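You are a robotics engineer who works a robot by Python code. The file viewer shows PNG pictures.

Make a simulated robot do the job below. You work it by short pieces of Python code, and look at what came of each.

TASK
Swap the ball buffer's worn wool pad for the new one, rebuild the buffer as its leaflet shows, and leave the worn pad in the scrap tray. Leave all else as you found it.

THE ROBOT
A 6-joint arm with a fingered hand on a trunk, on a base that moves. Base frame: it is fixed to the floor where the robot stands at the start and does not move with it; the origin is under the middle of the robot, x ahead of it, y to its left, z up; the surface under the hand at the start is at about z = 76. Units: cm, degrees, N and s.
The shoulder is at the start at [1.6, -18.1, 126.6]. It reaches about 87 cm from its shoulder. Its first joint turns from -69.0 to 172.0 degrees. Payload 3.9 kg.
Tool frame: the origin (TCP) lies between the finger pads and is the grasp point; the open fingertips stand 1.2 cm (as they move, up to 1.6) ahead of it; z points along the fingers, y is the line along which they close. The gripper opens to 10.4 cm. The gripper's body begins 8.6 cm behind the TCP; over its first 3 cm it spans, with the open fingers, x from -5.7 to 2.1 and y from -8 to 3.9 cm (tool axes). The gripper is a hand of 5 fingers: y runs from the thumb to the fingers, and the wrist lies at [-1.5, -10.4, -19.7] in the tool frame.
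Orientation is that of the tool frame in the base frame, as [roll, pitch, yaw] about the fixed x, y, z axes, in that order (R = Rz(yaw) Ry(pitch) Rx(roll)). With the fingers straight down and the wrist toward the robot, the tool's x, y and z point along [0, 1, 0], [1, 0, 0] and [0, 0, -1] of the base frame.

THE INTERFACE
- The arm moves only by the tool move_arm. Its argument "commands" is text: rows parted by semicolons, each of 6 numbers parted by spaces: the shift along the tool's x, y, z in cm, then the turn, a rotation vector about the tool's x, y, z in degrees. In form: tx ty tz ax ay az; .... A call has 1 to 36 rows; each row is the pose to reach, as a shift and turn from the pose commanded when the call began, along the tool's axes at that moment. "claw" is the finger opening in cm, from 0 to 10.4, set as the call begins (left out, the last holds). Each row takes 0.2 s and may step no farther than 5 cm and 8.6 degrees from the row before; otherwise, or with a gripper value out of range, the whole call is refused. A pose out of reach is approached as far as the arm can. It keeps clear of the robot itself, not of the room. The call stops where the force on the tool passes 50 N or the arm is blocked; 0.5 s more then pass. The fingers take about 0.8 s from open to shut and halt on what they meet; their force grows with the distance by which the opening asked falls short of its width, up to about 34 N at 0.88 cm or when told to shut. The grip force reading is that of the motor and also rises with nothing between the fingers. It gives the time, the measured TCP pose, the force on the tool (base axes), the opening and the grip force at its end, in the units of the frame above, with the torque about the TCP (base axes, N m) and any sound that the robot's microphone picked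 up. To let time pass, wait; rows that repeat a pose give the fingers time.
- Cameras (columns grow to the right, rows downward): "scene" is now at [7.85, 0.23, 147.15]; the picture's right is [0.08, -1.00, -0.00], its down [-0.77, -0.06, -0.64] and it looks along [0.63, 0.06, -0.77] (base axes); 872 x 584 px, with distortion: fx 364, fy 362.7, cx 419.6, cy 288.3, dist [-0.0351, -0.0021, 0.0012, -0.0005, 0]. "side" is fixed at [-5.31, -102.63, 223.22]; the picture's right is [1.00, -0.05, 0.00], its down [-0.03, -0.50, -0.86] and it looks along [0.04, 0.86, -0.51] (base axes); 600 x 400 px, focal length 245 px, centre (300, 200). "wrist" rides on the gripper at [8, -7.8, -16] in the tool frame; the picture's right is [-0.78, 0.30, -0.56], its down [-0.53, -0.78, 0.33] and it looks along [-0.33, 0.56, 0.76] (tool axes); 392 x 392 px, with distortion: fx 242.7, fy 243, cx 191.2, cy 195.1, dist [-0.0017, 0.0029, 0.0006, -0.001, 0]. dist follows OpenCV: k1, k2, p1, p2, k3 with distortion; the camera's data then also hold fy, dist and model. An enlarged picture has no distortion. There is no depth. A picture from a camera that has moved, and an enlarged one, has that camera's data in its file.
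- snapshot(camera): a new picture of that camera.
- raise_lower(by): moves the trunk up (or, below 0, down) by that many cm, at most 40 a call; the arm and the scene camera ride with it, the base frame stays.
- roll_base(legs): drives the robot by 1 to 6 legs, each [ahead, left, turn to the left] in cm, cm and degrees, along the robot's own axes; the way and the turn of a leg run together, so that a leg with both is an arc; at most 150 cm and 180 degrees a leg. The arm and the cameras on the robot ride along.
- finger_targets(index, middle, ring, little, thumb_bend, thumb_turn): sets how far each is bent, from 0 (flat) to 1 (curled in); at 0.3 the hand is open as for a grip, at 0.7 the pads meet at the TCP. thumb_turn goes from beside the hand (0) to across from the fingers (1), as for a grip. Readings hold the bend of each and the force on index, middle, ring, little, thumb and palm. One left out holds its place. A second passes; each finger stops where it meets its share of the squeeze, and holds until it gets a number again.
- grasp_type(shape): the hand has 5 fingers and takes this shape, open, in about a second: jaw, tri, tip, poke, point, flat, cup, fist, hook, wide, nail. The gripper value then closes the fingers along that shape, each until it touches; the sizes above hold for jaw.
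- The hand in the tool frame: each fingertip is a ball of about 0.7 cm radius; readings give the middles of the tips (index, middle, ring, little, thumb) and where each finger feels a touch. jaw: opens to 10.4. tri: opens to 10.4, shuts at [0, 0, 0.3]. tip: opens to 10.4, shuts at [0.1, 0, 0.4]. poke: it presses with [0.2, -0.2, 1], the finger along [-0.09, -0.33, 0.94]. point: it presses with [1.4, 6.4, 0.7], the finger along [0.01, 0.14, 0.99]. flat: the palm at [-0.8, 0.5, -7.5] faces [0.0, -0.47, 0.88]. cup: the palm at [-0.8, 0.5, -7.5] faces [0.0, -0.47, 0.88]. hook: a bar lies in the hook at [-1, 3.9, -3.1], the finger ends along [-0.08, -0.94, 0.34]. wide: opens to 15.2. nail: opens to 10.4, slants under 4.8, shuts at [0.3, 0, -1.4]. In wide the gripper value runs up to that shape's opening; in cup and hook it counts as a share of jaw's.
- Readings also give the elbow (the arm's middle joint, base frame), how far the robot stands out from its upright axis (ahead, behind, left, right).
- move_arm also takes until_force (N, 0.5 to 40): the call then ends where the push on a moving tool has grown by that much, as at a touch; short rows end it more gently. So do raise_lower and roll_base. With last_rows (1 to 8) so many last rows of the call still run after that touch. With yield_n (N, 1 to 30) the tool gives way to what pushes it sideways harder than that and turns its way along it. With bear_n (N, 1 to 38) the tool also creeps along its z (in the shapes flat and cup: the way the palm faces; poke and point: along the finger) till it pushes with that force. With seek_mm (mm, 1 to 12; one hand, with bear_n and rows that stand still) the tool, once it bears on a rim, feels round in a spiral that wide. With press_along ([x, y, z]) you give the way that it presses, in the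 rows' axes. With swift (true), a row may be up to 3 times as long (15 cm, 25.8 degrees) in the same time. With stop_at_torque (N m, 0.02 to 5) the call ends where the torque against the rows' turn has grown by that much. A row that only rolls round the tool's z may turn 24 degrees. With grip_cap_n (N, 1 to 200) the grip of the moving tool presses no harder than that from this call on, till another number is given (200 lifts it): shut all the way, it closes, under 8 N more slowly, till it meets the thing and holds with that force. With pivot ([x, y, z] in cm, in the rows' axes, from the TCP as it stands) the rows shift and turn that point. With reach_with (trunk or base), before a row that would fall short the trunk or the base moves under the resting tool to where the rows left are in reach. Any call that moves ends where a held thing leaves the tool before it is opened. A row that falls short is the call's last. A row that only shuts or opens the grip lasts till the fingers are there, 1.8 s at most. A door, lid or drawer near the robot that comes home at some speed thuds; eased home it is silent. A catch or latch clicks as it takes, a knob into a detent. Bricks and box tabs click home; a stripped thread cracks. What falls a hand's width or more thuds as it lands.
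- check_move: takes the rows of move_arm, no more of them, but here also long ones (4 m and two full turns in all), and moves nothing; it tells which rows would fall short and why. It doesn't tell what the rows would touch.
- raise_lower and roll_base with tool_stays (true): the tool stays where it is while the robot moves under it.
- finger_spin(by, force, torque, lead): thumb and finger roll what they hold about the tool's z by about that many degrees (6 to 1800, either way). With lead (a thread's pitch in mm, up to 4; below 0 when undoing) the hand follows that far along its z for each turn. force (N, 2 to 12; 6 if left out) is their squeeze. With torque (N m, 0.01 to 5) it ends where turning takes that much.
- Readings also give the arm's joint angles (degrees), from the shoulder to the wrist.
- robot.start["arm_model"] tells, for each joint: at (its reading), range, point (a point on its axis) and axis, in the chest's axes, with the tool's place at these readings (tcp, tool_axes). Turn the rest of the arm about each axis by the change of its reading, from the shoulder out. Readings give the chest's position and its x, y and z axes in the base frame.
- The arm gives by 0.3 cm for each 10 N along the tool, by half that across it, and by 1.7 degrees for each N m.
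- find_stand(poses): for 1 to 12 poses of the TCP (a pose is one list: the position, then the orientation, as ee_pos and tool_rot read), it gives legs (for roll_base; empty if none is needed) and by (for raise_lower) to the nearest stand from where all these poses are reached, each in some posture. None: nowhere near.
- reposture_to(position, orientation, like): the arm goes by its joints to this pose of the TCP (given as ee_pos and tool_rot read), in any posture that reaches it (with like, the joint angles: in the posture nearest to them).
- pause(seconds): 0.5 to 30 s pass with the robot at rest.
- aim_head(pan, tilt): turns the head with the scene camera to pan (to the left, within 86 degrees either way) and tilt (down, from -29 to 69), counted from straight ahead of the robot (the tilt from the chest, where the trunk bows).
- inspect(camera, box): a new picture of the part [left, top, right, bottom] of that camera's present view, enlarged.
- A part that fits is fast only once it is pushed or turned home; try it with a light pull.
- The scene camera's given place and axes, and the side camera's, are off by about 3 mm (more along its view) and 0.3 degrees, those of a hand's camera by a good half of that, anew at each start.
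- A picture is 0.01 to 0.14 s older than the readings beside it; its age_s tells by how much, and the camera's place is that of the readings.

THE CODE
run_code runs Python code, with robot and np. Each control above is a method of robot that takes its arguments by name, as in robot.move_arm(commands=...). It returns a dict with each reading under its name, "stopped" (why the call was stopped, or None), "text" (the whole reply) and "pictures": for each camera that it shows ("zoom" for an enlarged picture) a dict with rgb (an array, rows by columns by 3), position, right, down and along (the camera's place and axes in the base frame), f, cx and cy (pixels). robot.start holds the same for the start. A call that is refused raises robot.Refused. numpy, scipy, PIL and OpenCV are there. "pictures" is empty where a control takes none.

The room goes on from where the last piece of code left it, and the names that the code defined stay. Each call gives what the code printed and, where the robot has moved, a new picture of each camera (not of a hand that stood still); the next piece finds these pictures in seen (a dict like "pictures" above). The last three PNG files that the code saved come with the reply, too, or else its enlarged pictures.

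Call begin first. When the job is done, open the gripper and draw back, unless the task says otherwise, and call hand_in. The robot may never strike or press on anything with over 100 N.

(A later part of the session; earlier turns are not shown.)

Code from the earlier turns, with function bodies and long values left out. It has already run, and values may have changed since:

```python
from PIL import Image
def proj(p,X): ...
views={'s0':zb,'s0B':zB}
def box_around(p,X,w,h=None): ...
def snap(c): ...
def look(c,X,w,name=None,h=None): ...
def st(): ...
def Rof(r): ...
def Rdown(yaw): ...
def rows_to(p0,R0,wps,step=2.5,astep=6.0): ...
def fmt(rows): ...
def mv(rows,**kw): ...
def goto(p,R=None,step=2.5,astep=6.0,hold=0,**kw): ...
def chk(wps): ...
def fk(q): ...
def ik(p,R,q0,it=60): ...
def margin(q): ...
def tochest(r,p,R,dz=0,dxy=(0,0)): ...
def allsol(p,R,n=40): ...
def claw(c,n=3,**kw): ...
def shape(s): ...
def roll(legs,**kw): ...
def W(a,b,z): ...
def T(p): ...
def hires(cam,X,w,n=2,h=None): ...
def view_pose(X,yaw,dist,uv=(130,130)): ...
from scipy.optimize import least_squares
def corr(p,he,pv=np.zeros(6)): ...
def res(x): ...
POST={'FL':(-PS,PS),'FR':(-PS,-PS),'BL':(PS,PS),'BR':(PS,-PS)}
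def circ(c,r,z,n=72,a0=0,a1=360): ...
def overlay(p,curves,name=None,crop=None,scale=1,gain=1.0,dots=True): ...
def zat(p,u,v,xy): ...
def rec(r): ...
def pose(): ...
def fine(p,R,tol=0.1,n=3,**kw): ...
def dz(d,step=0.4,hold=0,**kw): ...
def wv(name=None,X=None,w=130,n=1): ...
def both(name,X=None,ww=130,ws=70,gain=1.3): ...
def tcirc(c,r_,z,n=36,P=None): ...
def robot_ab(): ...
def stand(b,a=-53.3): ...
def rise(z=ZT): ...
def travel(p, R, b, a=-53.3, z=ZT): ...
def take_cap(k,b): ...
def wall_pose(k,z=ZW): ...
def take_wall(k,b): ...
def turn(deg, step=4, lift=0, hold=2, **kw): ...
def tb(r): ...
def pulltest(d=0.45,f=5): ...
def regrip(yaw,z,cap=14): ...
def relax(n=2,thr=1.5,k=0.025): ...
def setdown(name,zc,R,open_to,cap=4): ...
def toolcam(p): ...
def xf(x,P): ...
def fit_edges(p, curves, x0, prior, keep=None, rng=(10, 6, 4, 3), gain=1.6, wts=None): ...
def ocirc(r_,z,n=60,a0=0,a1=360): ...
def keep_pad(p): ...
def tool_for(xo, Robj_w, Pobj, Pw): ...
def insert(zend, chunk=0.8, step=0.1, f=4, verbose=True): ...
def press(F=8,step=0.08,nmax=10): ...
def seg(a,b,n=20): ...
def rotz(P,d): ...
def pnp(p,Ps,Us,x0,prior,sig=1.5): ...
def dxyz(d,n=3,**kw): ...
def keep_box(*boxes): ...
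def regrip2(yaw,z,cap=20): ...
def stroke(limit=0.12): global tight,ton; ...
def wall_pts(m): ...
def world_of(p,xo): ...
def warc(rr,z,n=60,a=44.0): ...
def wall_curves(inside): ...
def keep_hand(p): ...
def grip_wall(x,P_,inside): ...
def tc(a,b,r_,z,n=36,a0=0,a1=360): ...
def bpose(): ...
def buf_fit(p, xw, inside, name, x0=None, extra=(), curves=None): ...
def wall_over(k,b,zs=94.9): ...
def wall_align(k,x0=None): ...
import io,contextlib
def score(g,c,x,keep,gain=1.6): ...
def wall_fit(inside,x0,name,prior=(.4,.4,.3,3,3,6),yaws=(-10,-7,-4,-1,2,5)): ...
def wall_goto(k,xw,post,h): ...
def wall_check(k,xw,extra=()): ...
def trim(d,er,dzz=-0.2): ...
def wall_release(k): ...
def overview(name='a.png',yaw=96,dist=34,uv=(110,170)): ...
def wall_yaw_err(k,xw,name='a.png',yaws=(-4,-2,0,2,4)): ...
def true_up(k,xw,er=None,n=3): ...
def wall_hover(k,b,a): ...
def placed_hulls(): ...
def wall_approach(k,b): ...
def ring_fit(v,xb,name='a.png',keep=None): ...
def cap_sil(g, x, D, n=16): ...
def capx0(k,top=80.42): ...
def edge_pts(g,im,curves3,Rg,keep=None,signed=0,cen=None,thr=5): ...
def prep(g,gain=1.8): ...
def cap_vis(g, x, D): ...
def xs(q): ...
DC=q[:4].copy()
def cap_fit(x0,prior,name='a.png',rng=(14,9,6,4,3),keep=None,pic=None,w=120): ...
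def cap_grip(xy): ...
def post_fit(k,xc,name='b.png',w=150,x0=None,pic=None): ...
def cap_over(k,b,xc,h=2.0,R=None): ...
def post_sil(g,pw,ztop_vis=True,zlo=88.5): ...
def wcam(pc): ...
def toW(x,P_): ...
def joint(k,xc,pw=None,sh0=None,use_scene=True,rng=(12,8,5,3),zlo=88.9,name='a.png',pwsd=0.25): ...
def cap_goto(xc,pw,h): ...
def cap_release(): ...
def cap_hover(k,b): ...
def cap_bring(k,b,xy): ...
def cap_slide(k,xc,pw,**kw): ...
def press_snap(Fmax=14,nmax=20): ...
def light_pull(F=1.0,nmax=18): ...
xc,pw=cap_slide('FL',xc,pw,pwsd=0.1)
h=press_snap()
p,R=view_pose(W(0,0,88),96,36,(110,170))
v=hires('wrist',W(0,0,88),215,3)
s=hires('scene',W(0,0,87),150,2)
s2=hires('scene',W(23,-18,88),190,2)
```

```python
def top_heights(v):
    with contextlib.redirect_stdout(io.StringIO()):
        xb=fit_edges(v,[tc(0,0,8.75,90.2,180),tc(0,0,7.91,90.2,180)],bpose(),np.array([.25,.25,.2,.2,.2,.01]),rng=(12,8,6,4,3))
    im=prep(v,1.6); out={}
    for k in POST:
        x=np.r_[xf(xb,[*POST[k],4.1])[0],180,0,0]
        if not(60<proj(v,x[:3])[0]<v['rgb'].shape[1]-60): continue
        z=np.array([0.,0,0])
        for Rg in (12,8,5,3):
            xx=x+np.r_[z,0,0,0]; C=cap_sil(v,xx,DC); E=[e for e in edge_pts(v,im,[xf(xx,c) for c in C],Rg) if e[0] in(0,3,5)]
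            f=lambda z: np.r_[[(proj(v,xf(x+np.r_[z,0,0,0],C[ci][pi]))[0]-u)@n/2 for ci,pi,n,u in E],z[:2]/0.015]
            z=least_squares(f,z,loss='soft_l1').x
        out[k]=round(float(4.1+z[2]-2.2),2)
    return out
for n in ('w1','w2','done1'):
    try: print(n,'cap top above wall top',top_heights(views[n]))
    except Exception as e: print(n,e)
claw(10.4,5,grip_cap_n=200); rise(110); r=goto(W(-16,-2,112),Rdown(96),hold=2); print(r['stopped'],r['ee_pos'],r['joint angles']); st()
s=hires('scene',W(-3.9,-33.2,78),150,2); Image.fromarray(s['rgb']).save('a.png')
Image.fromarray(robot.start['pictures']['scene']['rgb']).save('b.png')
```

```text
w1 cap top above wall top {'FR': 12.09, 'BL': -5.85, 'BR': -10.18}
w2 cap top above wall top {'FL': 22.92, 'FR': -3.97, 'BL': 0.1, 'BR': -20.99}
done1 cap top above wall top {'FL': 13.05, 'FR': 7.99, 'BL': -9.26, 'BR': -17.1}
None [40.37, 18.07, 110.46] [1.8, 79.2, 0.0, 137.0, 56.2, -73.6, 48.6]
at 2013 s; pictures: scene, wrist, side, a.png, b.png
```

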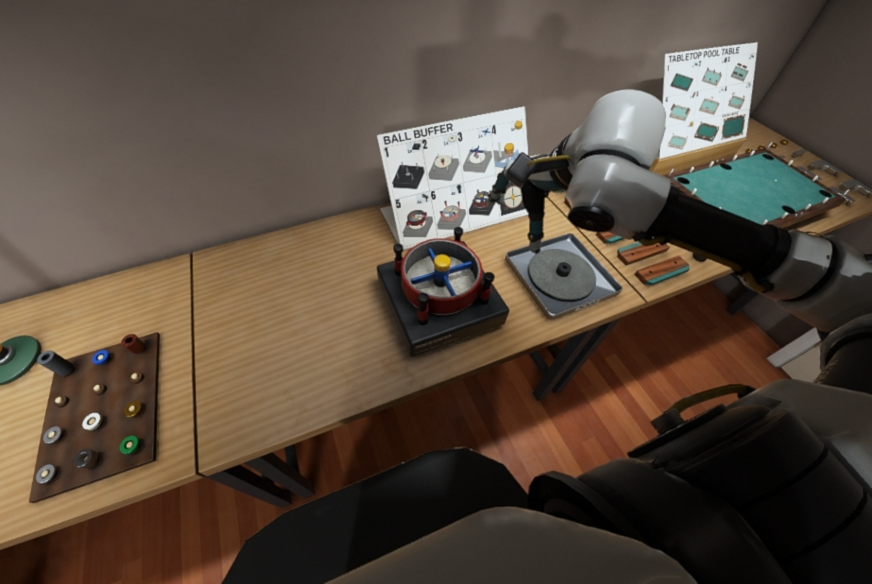

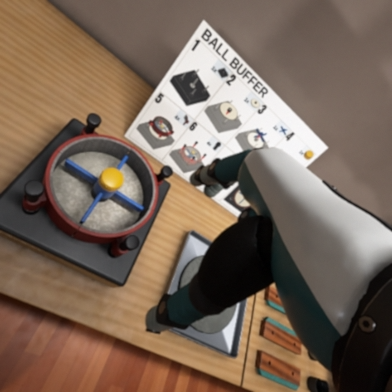

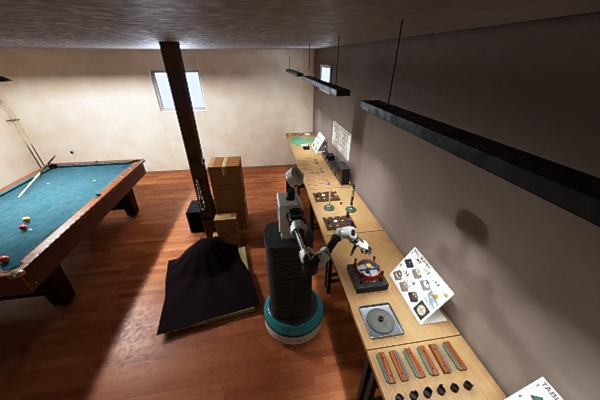

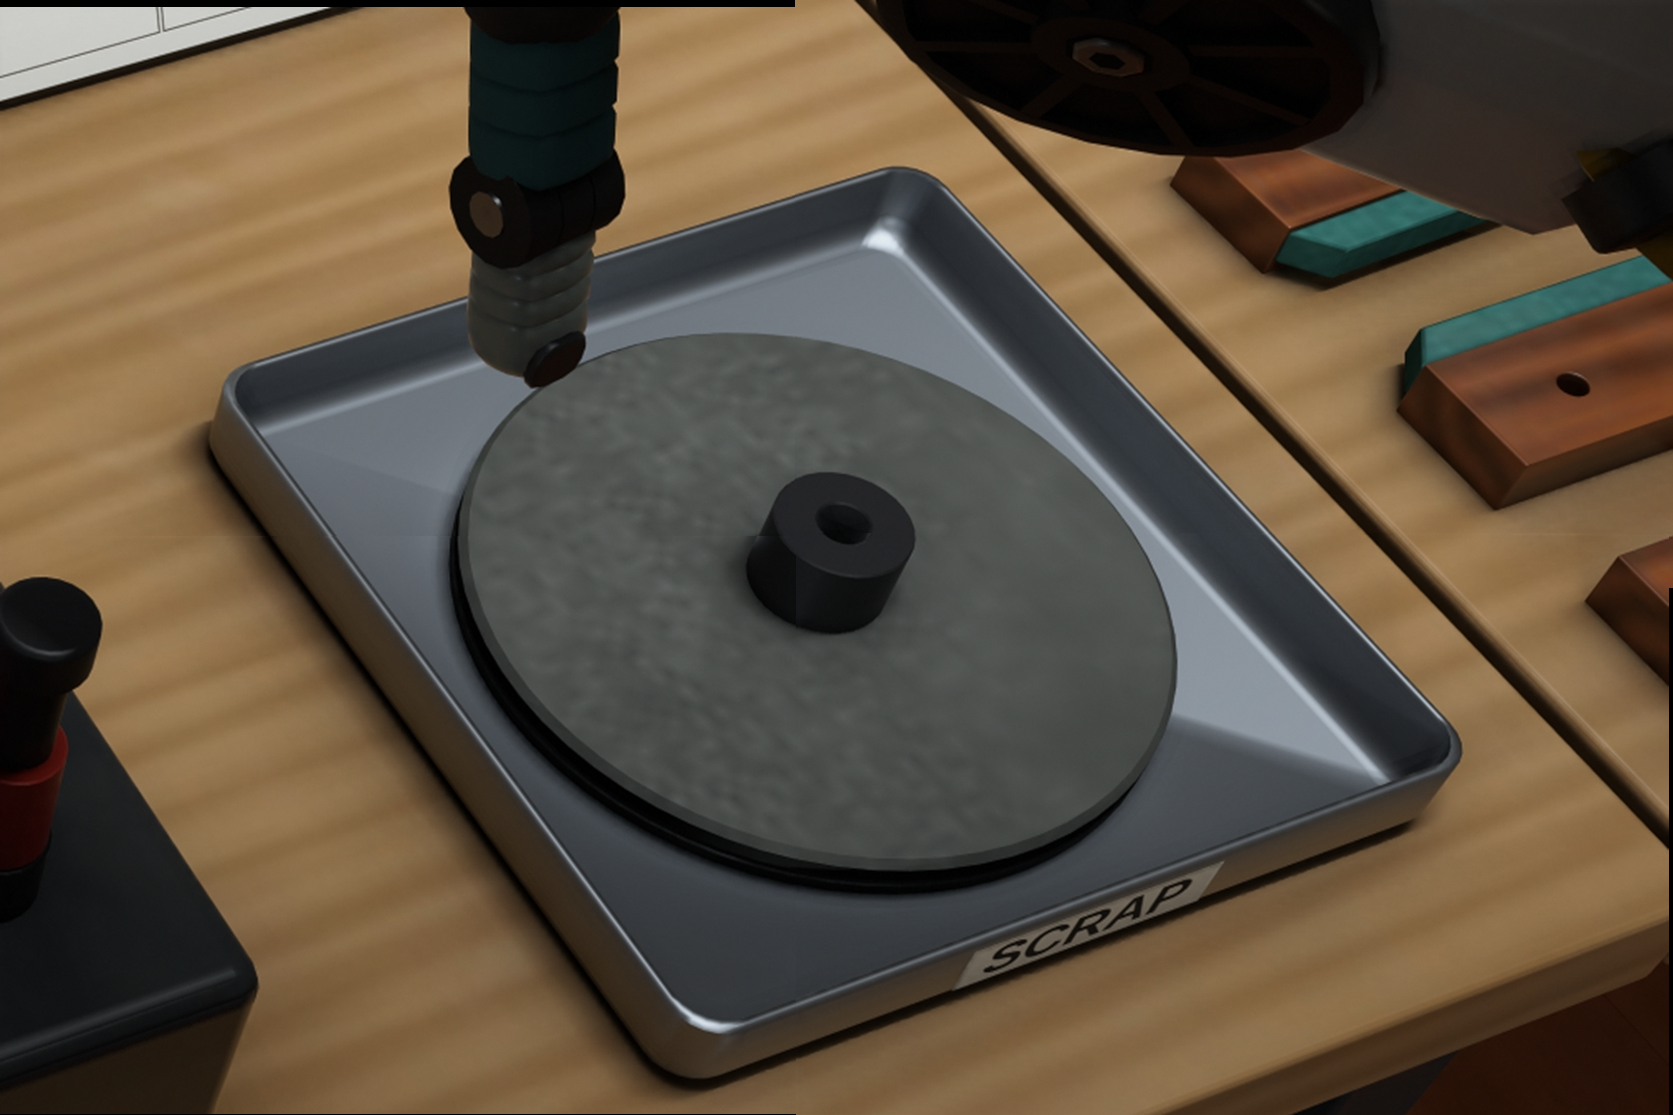

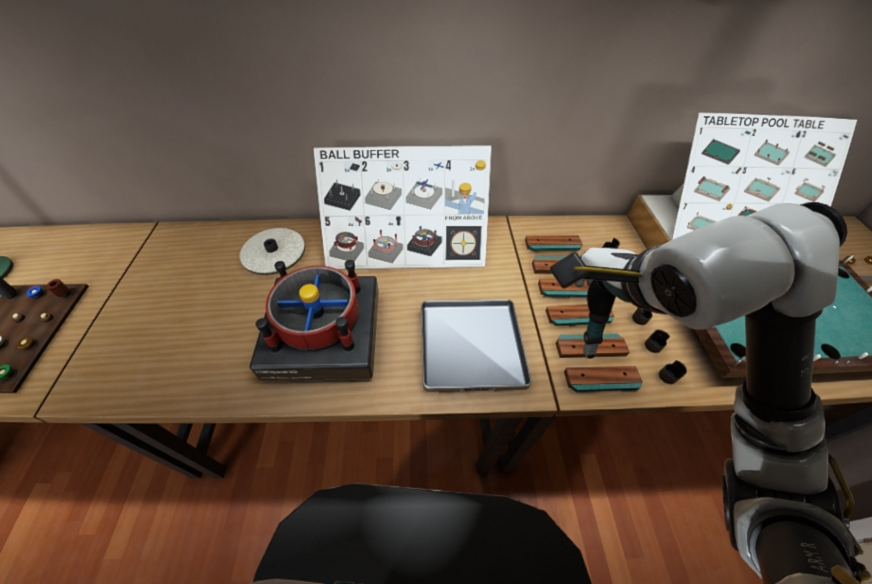

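```python
def top_heights(v,name=None):
    with contextlib.redirect_stdout(io.StringIO()):
        xb=fit_edges(v,[tc(0,0,8.75,90.2,180),tc(0,0,7.91,90.2,180)],bpose(),np.array([.25,.25,.2,.2,.2,.01]),rng=(12,8,6,4,3))
    im=prep(v,1.6); out={}; cur=[xf(xb,tc(0,0,8.75,90.2,180))]
    for k in POST:
        x=np.r_[xf(xb,[*POST[k],4.05])[0],180,0,0]
        if not(60<proj(v,x[:3])[0]<v['rgb'].shape[1]-60): continue
        z=0.
        for Rg in (12,8,5,3):
            xx=x+[0,0,z,0,0,0]; C=cap_sil(v,xx,DC); E=[e for e in edge_pts(v,im,[xf(xx,c) for c in C],Rg) if e[0]==0]
            f=lambda q: np.array([(proj(v,xf(x+[0,0,q[0],0,0,0],C[ci]))[pi]-u)@n/2 for ci,pi,n,u in E])
            z=least_squares(f,[z],loss='soft_l1').x[0]
        out[k]=round(float(4.05+z-2.2),2); xx=x+[0,0,z,0,0,0]; cur+=[xf(xx,c) for c in cap_sil(v,xx,DC)]
    if name: overlay(v,cur,name,gain=1.5)
    return out
for n,nm in (('w1','a.png'),('done1','b.png')): print(n,top_heights(views[n],nm))
```

```text
w1 {'FR': 2.0, 'BL': 2.19, 'BR': 2.16}
done1 {'FL': 2.14, 'FR': 2.18, 'BL': 2.2, 'BR': 2.2}
at 2013 s; pictures: a.png, b.png
```

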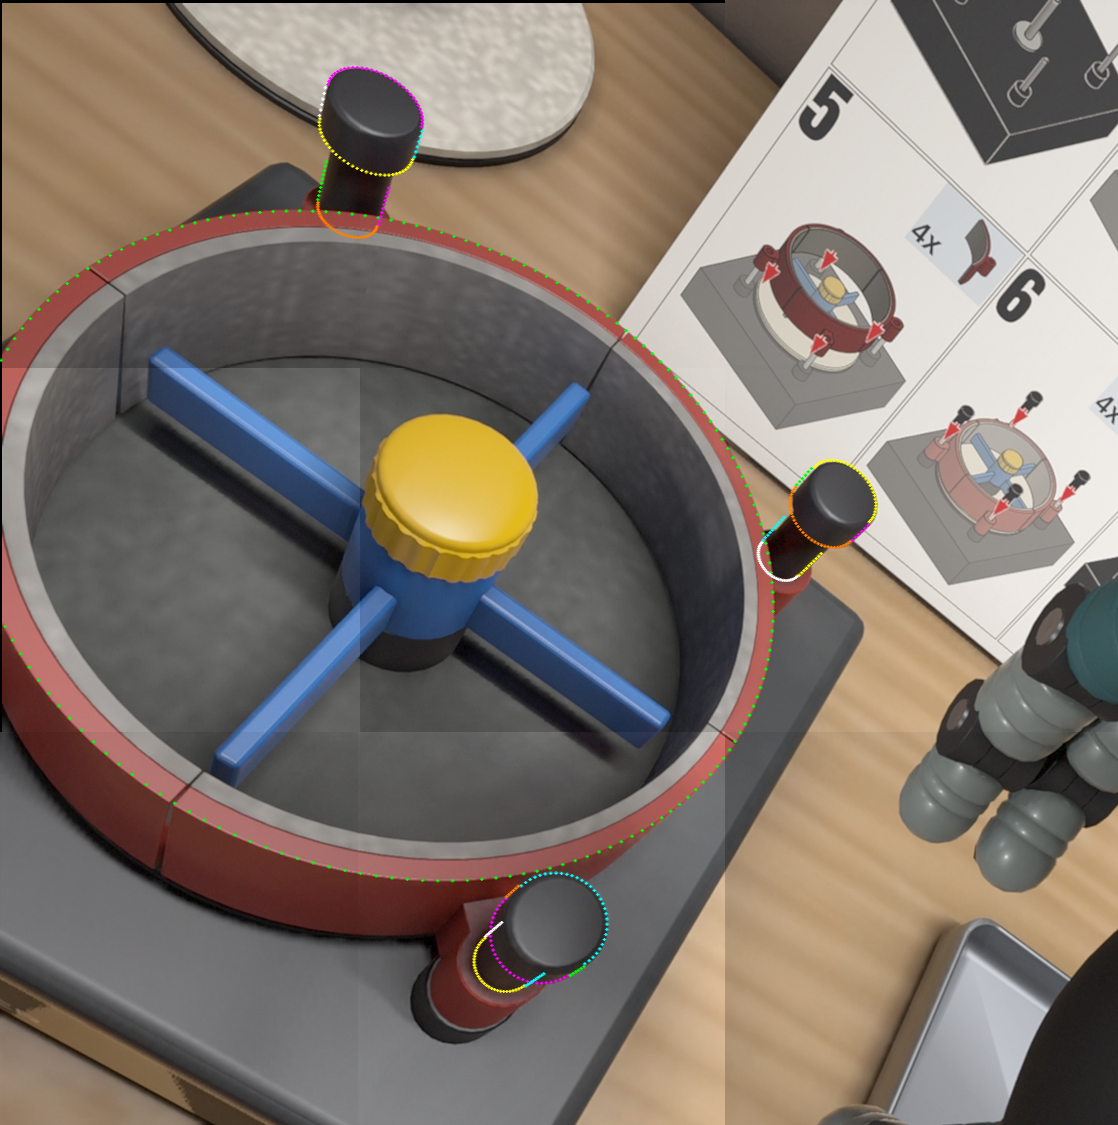

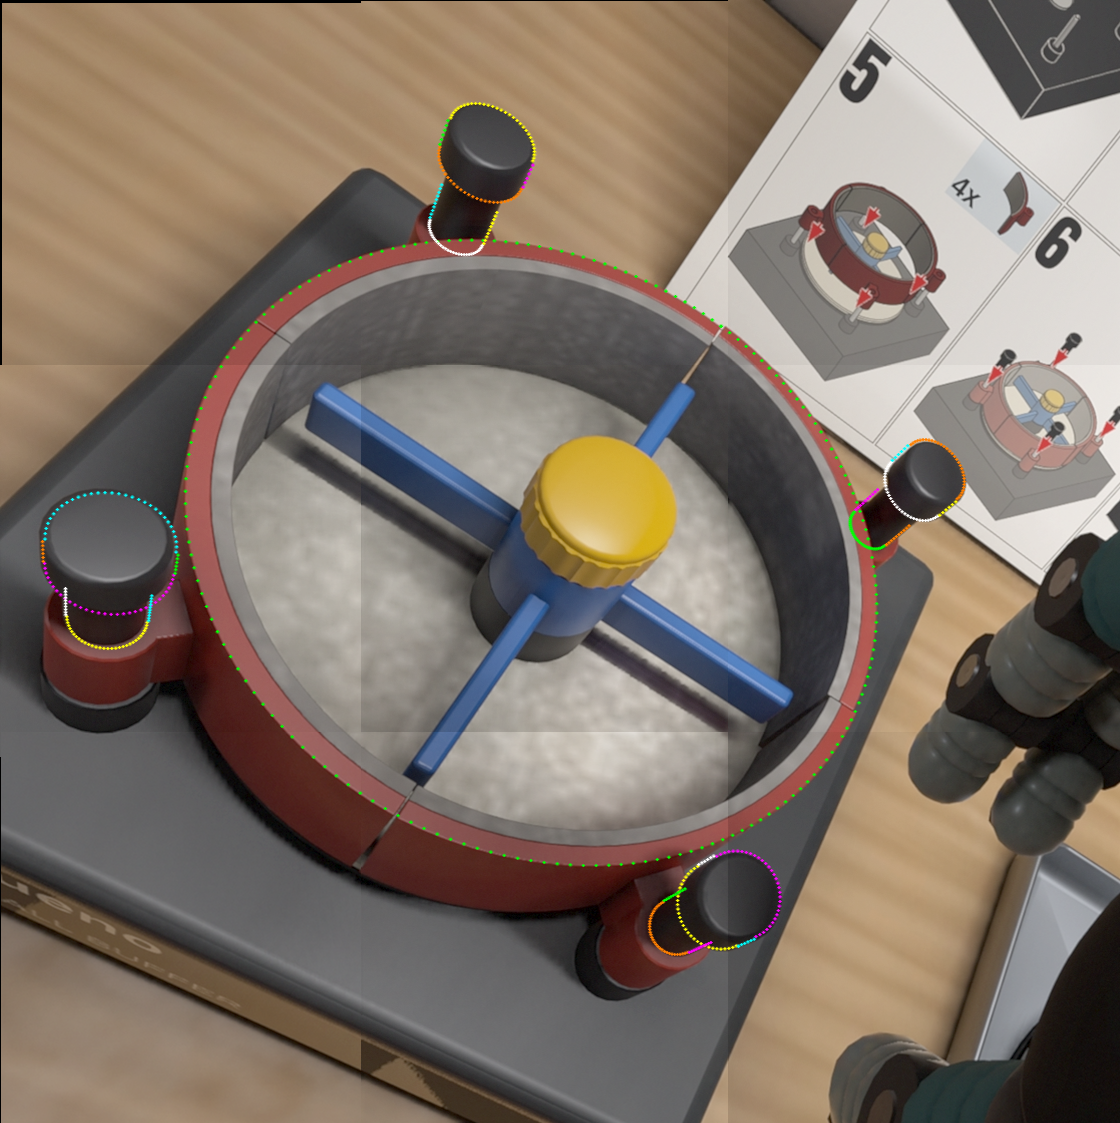

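Request:
hand_in()

```text
Handed in.
```

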